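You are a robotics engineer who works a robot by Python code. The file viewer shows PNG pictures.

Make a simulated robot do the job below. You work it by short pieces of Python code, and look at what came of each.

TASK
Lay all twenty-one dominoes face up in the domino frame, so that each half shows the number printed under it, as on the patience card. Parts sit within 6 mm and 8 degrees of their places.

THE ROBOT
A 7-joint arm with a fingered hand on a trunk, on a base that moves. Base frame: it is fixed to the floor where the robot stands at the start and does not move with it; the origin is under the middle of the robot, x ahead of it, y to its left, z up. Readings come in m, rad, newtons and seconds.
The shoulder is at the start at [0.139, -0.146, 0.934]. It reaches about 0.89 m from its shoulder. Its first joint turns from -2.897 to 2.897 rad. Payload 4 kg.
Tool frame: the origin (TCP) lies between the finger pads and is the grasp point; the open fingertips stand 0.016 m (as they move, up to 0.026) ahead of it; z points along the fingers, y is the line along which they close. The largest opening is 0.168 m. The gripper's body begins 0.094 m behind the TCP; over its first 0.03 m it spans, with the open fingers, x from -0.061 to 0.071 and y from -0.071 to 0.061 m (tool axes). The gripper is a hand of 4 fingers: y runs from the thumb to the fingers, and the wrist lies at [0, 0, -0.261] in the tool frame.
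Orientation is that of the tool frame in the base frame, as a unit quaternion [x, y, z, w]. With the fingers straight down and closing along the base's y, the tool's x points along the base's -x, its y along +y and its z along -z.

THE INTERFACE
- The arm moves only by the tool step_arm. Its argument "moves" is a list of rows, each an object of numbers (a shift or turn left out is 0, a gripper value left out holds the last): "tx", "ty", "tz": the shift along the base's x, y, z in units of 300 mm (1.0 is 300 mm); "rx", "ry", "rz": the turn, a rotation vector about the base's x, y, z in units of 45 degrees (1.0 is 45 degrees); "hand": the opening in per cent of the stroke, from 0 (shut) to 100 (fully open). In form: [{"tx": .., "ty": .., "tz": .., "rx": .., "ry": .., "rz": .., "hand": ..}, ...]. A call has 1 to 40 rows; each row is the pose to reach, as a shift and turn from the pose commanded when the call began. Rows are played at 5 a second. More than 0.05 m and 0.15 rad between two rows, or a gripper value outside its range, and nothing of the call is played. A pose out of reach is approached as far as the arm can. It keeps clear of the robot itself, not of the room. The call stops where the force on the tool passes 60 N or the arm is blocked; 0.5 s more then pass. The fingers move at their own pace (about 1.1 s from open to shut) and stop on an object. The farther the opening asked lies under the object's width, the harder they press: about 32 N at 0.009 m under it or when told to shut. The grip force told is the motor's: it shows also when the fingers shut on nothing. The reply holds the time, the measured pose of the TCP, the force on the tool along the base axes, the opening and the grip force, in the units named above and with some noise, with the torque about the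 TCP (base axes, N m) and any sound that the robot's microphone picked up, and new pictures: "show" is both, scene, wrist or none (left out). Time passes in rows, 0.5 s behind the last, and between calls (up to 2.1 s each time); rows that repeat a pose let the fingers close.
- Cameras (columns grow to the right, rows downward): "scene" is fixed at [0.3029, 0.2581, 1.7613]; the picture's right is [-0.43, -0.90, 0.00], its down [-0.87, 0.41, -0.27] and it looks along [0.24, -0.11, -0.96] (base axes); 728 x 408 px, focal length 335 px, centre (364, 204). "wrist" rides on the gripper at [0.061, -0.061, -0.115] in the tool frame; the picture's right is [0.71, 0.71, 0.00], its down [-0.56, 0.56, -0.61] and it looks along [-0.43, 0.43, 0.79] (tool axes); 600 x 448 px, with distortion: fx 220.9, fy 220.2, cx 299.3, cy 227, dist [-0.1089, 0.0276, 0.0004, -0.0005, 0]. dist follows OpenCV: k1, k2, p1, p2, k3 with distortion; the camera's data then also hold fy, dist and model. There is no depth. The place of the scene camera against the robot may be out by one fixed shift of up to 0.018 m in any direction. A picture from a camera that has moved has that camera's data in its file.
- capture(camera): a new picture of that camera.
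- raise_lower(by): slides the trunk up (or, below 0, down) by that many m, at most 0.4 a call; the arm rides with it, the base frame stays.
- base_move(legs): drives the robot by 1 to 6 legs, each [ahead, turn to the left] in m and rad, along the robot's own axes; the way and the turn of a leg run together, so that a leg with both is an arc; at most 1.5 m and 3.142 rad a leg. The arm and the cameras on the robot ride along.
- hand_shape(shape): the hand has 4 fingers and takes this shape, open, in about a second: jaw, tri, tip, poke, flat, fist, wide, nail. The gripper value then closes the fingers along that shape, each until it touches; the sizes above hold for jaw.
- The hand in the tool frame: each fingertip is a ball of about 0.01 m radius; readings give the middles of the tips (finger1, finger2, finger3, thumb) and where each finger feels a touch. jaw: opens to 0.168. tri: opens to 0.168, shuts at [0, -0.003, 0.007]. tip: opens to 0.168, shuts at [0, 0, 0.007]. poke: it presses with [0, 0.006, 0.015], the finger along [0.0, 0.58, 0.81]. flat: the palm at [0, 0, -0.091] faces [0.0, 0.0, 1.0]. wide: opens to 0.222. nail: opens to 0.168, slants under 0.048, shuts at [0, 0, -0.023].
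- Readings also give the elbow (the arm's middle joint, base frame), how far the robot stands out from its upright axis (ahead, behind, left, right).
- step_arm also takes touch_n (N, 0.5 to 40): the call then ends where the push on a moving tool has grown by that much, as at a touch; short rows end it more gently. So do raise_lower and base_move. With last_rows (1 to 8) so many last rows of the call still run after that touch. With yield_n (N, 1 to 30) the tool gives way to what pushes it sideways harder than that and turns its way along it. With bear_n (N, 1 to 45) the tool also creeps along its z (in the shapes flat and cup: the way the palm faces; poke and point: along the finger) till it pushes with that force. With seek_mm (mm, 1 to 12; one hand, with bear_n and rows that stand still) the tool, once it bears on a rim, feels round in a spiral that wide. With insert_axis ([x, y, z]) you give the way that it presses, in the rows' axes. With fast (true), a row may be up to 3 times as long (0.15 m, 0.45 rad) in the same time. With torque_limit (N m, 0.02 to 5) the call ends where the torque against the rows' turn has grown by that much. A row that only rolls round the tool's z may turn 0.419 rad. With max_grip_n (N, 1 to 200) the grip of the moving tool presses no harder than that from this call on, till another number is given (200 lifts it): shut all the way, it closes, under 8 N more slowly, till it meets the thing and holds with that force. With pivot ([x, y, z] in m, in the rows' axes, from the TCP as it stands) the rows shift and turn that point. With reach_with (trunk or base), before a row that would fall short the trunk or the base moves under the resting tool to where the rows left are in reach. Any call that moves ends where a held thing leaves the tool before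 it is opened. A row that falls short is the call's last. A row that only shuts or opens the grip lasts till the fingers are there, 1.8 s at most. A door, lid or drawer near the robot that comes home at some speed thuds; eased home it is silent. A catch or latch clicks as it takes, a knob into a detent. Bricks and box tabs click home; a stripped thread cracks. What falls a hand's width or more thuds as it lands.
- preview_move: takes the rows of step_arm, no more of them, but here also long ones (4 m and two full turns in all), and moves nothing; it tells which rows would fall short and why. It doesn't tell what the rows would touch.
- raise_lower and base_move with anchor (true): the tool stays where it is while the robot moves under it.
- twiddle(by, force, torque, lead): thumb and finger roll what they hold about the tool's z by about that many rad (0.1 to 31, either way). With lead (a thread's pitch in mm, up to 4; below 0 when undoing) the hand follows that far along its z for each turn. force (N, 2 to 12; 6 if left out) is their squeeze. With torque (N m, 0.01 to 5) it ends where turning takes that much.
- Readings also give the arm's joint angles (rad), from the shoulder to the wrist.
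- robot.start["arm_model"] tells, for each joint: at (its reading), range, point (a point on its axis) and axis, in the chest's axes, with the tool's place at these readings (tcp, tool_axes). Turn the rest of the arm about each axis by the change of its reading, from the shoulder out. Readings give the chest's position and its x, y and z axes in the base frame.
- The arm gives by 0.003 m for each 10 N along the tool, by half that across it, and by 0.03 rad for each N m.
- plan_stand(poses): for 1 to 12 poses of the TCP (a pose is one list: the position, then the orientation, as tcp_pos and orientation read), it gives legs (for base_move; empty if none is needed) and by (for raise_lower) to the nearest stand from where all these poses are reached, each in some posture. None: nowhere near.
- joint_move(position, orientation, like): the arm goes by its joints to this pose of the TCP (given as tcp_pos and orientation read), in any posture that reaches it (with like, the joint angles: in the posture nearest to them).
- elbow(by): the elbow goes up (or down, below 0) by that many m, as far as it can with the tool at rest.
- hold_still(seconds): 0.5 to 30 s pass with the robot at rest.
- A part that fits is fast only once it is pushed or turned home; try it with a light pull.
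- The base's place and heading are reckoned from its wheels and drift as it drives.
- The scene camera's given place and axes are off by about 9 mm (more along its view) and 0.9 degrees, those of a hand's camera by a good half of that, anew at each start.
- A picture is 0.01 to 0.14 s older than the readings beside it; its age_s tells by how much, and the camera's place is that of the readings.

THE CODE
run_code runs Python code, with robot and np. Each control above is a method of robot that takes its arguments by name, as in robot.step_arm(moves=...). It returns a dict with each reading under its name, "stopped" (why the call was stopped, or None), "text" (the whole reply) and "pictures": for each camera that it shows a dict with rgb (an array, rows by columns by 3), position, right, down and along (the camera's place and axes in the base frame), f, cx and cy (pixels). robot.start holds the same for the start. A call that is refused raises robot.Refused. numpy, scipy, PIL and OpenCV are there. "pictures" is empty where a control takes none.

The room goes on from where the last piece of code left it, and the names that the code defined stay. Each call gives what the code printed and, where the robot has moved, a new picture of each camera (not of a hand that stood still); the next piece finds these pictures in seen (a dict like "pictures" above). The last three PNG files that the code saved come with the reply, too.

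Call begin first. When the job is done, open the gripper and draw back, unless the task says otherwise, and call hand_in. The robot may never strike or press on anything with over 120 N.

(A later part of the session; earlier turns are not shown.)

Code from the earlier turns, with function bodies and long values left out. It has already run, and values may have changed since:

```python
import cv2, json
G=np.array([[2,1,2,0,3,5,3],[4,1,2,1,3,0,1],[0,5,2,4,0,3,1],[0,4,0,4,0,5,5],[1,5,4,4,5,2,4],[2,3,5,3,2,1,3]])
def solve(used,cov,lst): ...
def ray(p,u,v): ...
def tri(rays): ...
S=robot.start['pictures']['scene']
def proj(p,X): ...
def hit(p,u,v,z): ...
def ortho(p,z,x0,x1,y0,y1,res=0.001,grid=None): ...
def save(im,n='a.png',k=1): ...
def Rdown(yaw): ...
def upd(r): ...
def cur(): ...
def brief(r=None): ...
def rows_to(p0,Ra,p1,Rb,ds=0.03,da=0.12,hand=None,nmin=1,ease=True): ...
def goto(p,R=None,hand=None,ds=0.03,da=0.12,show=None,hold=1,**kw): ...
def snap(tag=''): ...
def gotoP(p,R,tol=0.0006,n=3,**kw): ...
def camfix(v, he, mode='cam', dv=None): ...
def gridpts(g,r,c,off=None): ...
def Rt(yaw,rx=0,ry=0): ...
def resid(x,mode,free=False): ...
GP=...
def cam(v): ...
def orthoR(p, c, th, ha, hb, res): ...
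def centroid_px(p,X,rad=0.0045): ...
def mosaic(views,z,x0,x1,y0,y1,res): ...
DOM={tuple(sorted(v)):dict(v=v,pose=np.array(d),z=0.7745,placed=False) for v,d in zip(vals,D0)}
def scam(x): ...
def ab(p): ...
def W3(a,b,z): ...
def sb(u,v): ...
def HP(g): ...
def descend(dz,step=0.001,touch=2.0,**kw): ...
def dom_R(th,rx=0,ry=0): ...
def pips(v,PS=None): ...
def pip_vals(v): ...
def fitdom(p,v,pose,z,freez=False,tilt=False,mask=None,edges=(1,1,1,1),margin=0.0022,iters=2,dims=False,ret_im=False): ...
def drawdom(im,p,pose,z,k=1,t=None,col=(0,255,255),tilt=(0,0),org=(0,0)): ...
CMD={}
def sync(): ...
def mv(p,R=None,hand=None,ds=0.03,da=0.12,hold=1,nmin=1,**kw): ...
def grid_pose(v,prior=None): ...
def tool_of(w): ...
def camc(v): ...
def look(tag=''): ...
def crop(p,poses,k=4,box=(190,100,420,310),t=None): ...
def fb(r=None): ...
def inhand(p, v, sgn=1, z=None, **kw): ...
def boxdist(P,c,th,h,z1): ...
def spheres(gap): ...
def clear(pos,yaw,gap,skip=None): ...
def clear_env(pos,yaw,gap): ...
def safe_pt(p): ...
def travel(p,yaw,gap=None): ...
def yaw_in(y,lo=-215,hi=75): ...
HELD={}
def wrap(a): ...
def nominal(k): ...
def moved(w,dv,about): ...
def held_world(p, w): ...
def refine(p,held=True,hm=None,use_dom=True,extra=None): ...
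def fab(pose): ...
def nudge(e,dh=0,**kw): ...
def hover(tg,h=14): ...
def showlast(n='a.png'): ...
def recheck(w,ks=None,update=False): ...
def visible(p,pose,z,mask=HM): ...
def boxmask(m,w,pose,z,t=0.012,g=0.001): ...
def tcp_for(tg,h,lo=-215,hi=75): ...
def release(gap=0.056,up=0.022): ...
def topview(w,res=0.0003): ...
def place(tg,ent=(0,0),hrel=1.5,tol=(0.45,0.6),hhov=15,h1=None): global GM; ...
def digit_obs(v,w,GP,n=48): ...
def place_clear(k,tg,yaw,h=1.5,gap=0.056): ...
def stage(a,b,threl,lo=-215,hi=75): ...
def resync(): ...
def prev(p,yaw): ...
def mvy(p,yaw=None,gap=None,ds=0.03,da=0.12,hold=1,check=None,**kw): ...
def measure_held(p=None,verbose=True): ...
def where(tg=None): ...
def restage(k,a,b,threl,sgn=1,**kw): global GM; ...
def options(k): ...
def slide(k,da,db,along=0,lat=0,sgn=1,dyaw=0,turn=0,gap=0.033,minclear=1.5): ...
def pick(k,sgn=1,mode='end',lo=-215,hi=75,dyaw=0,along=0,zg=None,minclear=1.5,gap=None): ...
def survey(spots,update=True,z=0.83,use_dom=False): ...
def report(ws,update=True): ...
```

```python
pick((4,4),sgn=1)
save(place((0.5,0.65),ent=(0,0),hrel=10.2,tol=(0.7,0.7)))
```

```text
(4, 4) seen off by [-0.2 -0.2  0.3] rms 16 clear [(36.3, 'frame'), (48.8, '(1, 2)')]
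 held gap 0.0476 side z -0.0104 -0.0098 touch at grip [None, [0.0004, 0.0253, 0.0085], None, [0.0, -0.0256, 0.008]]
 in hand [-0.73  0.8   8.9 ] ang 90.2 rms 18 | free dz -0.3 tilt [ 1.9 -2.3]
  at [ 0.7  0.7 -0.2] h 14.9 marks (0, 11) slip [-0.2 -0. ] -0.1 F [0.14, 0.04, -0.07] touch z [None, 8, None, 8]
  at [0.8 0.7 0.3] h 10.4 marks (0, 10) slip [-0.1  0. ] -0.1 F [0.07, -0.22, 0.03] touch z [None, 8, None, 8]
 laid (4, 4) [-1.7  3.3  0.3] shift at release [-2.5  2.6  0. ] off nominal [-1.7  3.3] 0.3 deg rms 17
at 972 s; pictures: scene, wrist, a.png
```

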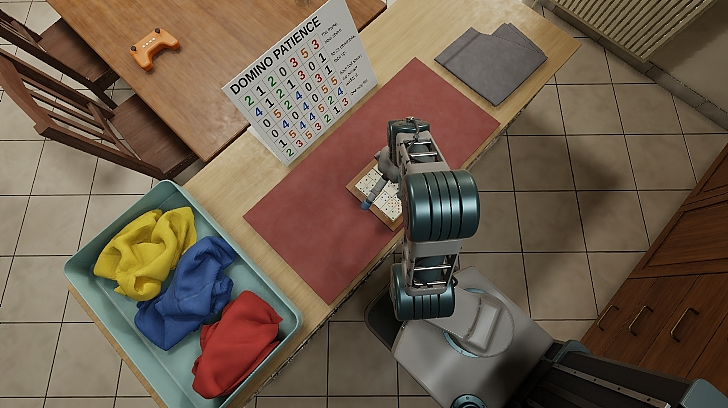

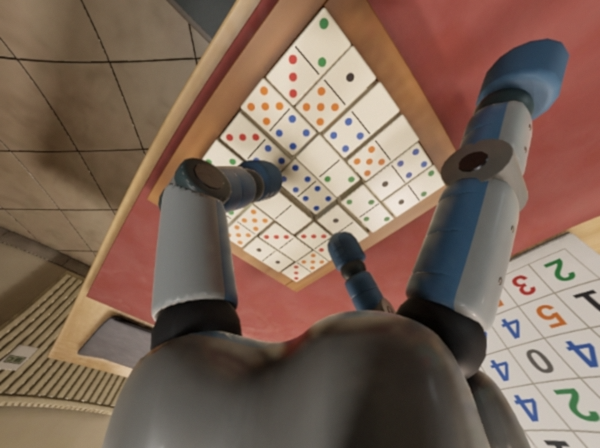

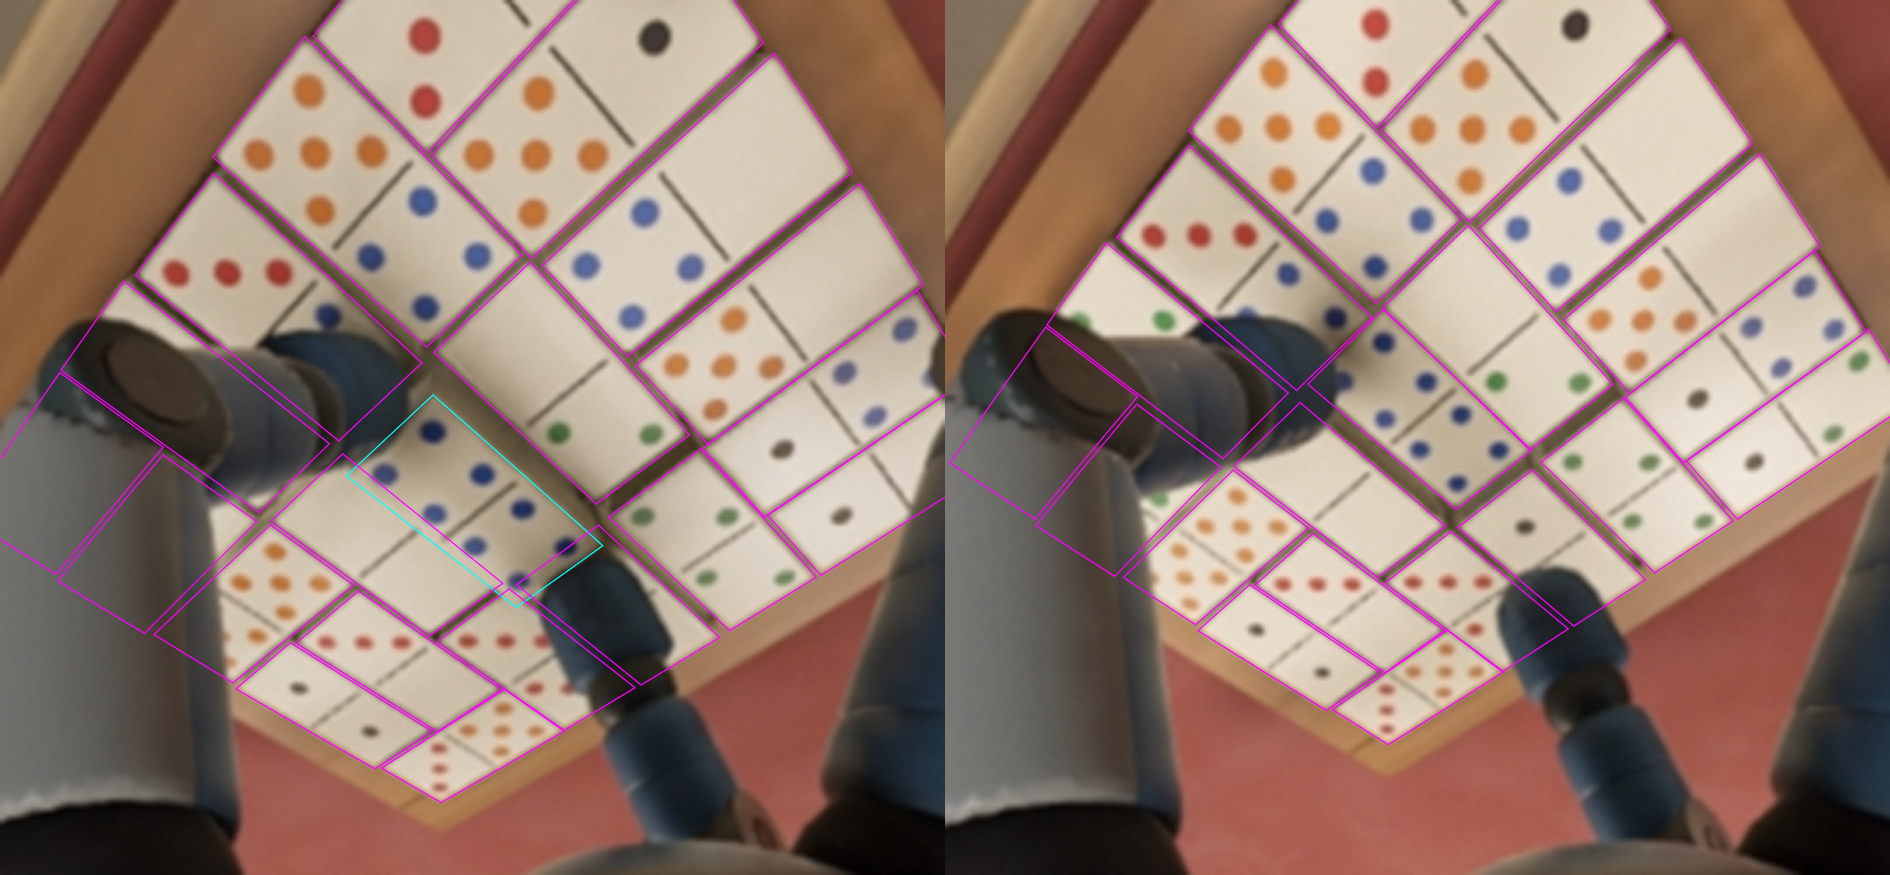

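```python
ws=survey([(0.02,0.0,-24),(-0.02,0.0,-204),(0.0,0.03,-114),(0,-0.03,60),(0.06,0,-24)],z=0.85,use_dom=True)
print([ (w['dv']*1000).round(1) for w in ws])
im=topview(ws[0],0.00026);im2=topview(ws[2],0.00026)
for r_ in range(6):
    for c_ in range(7):
        cv2.putText(im2,str(G[r_,c_]),(int(0.12/0.00026+(c_-3)*GP[4]/0.00026)-42,int(0.105/0.00026+(r_-2.5)*GP[4]/0.00026)+8),0,0.7,(255,0,255),2)
save(np.hstack([im,im2]))
print('worst',max((round(float(np.linalg.norm(ab(d['pose'])-nominal(k)[0])*1000),1),k) for k,d in DOM.items()))
```

```text
marks [(0, 16), (0, 15), (0, 19), (0, 18), (0, 12)]
(2, 3) [-65.3  66.2  89.4] was [-65.4  66.2  89.6] n=4 spread [0.1 0.1] off [0.2 0.6] -0.6 deg top 12.0
(4, 5) [-53.9  27.9   0.3] was [-53.9  27.9   0.4] n=4 spread [0.1 0.1] off [-1.5  1.7] 0.3 deg top 12.0
(0, 0) [  0.1 -27.2  -0.3] was [  0.  -26.9  -0.5] n=5 spread [0.3 0.3] off [ 0.1 -1. ] -0.3 deg top 11.8
(3, 5) [ 65.4 -64.9 -90.2] was [ 65.4 -64.8 -90.1] n=4 spread [0.  0.2] off [-0.2  0.7] -0.2 deg top 11.9
(3, 3) [ 52.6 -27.2   0.3] was [ 52.6 -27.1   0.3] n=5 spread [0.1 0.1] off [ 0.1 -1. ] 0.3 deg top 12.0
(0, 3) [ 27.6 -53.3   0.6] was [ 27.6 -53.2   0.5] n=5 spread [0.1 0.2] off [ 1.4 -0.8] 0.6 deg top 11.9
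(0, 2) [-2.2 28.5 -0.4] was [-2.  28.2 -0.3] n=5 spread [0.2 0.3] off [-2.2  2.3] -0.4 deg top 11.9
(5, 5) [-12.4 -65.3 -90.7] was [-12.4 -65.3 -90.6] n=3 spread [0.1 0.1] off [0.7 0.3] -0.7 deg top 11.9
(0, 5) [ 15.   67.1 -89.7] was [ 15.1  67.1 -90. ] n=4 spread [0.2 0.3] off [1.9 1.5] 0.3 deg top 11.9
(3, 4) [-52.3   0.4 179.3] was [-52.4   0.4 179.4] n=4 spread [0.1 0.1] off [0.2 0.4] -0.7 deg top 12.0
(2, 2) [52.6 27.9  0.1] was [52.6 27.9  0.1] n=5 spread [0.1 0.1] off [0.1 1.6] 0.1 deg top 12.0
(2, 4) [-39.7 -66.7  90.1] was [-39.7 -66.7  90.3] n=4 spread [0.1 0.1] off [-0.4 -1.1] 0.1 deg top 12.0
(1, 2) [65.2 66.5 90.1] was [65.3 66.6 90.1] n=4 spread [0.2 0.1] off [-0.4  1. ] 0.1 deg top 11.9
(1, 3) [-65.8 -65.  -90. ] was [-65.8 -65.  -90. ] n=4 spread [0.1 0.1] off [-0.3  0.5] 0.0 deg top 12.0
(1, 4) [ 40.2  65.7 -90. ] was [ 40.2  65.8 -90. ] n=4 spread [0.1 0.1] off [0.8 0.1] 0.0 deg top 12.0
(4, 4) [-1.7  3.4 -0.2] was [-1.7  3.3  0.3] n=5 spread [0.1 0.1] off [-1.7  3.4] -0.2 deg top 12.0
(2, 5) [-53.4 -26.8   0.1] was [-53.4 -26.8   0.1] n=4 spread [0.1 0.1] off [-1.  -0.6] 0.1 deg top 11.9
(0, 1) [52.8 -0.2 -0.1] was [52.8 -0.1 -0.1] n=5 spread [0.2 0.4] off [ 0.3 -0.2] -0.1 deg top 11.7
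(1, 5) [-39.9  66.4  90.3] was [-39.9  66.4  90.2] n=5 spread [0.1 0.2] off [-0.5  0.9] 0.3 deg top 12.1
(0, 4) [-12.5  67.   90. ] was [-12.5  67.   90.1] n=4 spread [0.1 0.2] off [0.6 1.4] 0.0 deg top 12.1
(1, 1) [ 26.6 -79.2   0.6] was [ 26.7 -79.2   0.5] n=3 spread [0.  0.1] off [ 0.4 -0.5] 0.6 deg top 12.0
[array([-0. ,  0.4, -0. ,  0.9, -0.3, -0. ]), array([ 0.1,  0.6, -0.1,  0.9,  0.4,  0.3]), array([ 0.1,  1.1,  0.5,  0.4, -0.2,  0.5]), array([-0. ,  0.4, -0.2,  0.4, -0.3,  0.5]), array([0. , 0.3, 0.2, 0.8, 0.3, 0.2])]
worst (3.8, (4, 4))
at 999 s; pictures: scene, wrist, a.png
```

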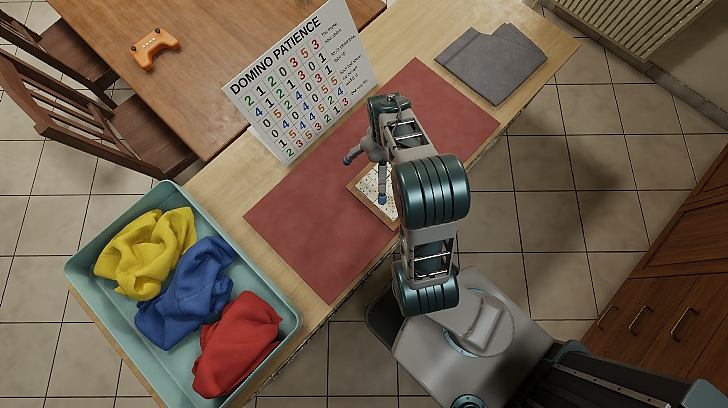

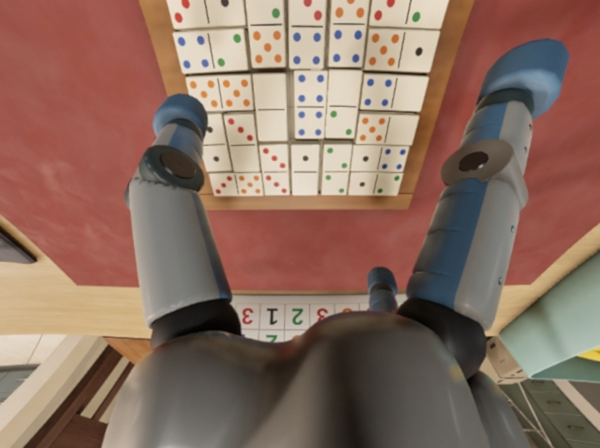

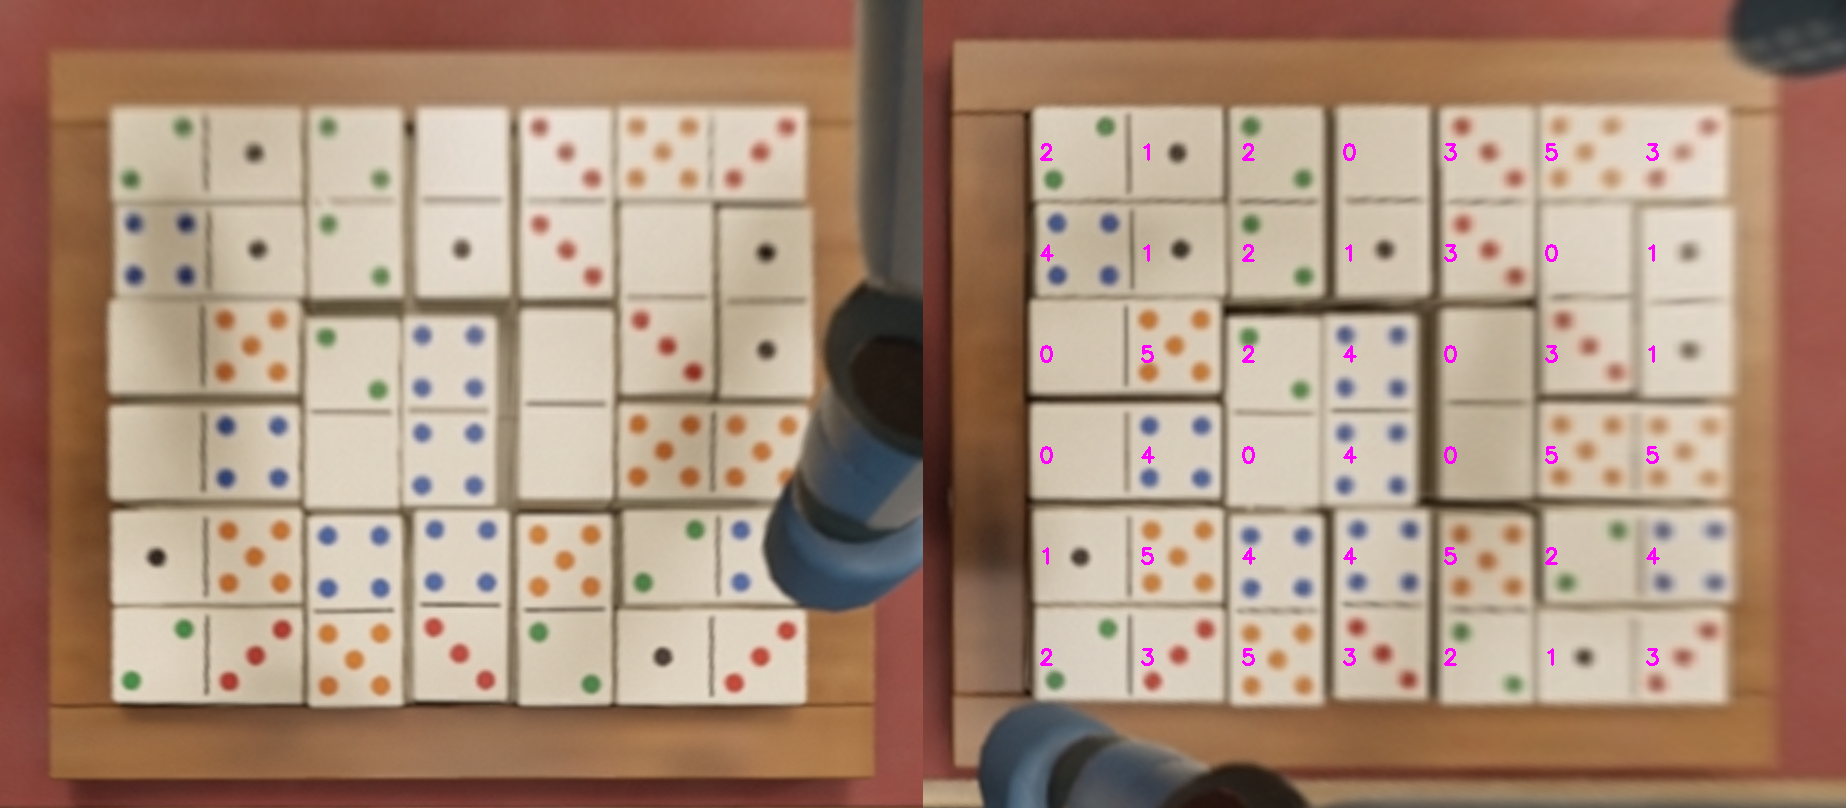

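```python
mvy(W3(0.03,0,0.98),-24)
mvy(W3(-0.02,-0.27,1.03),-40,hold=2);brief()
sc=robot.capture(camera='scene')['pictures']['scene']
a=cv2.GaussianBlur(sc['rgb'],(0,0),1).astype(int);b=cv2.GaussianBlur(S['rgb'],(0,0),1).astype(int)
df=np.clip(np.abs(a-b)*3,0,255).astype(np.uint8)
save(np.vstack([sc['rgb'],df]),k=1.6)
```

```text
t1003 [ 0.6419 -0.2129  1.031 ] rpy [ -0.    0.1 -40.1] F [-0.6, 0.2, -0.3] gap 0.1669 grip 0.1 stop None
at 1003 s; pictures: scene, wrist, a.png
```

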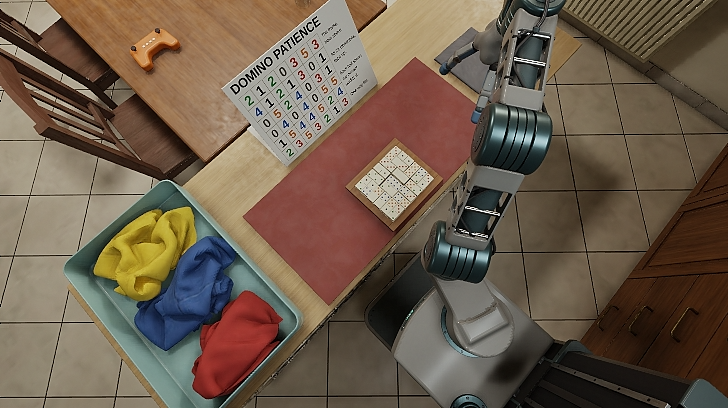

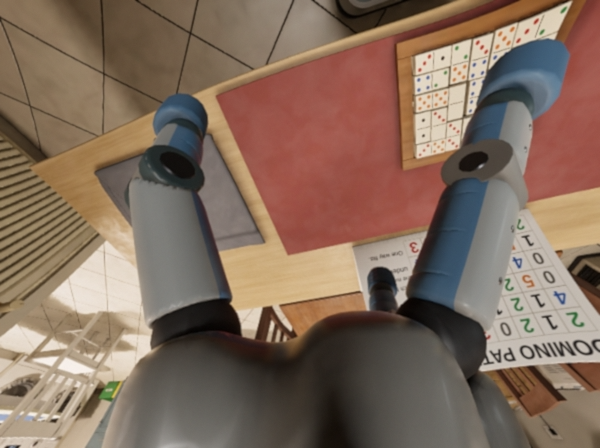

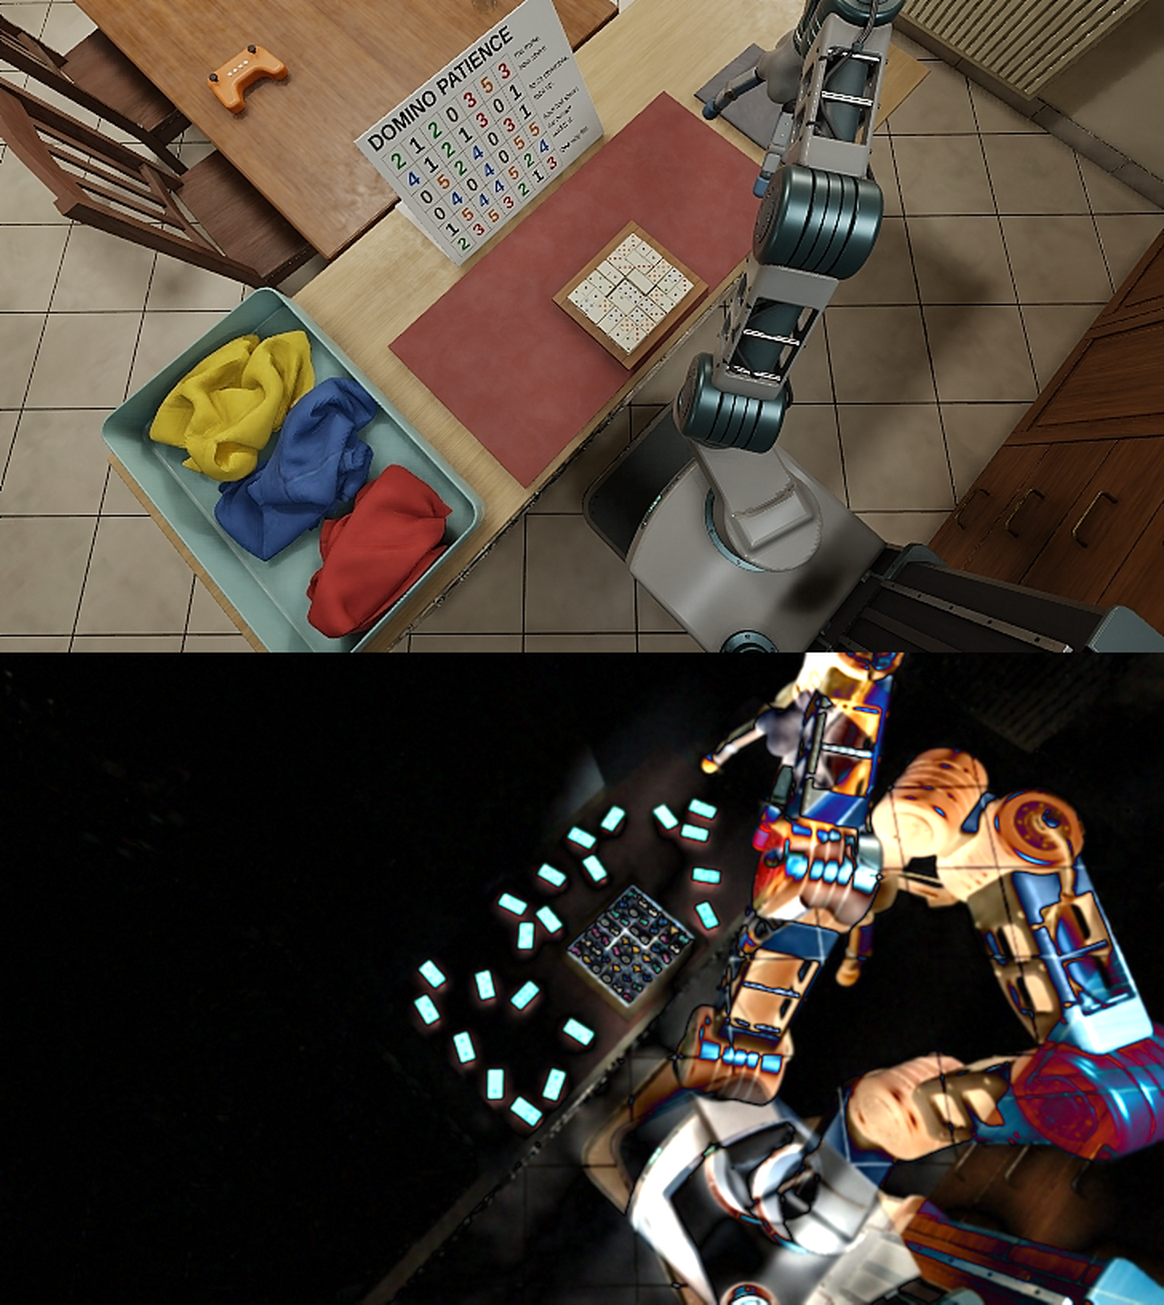

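Request:
hand_in()

```text
Handed in.
```

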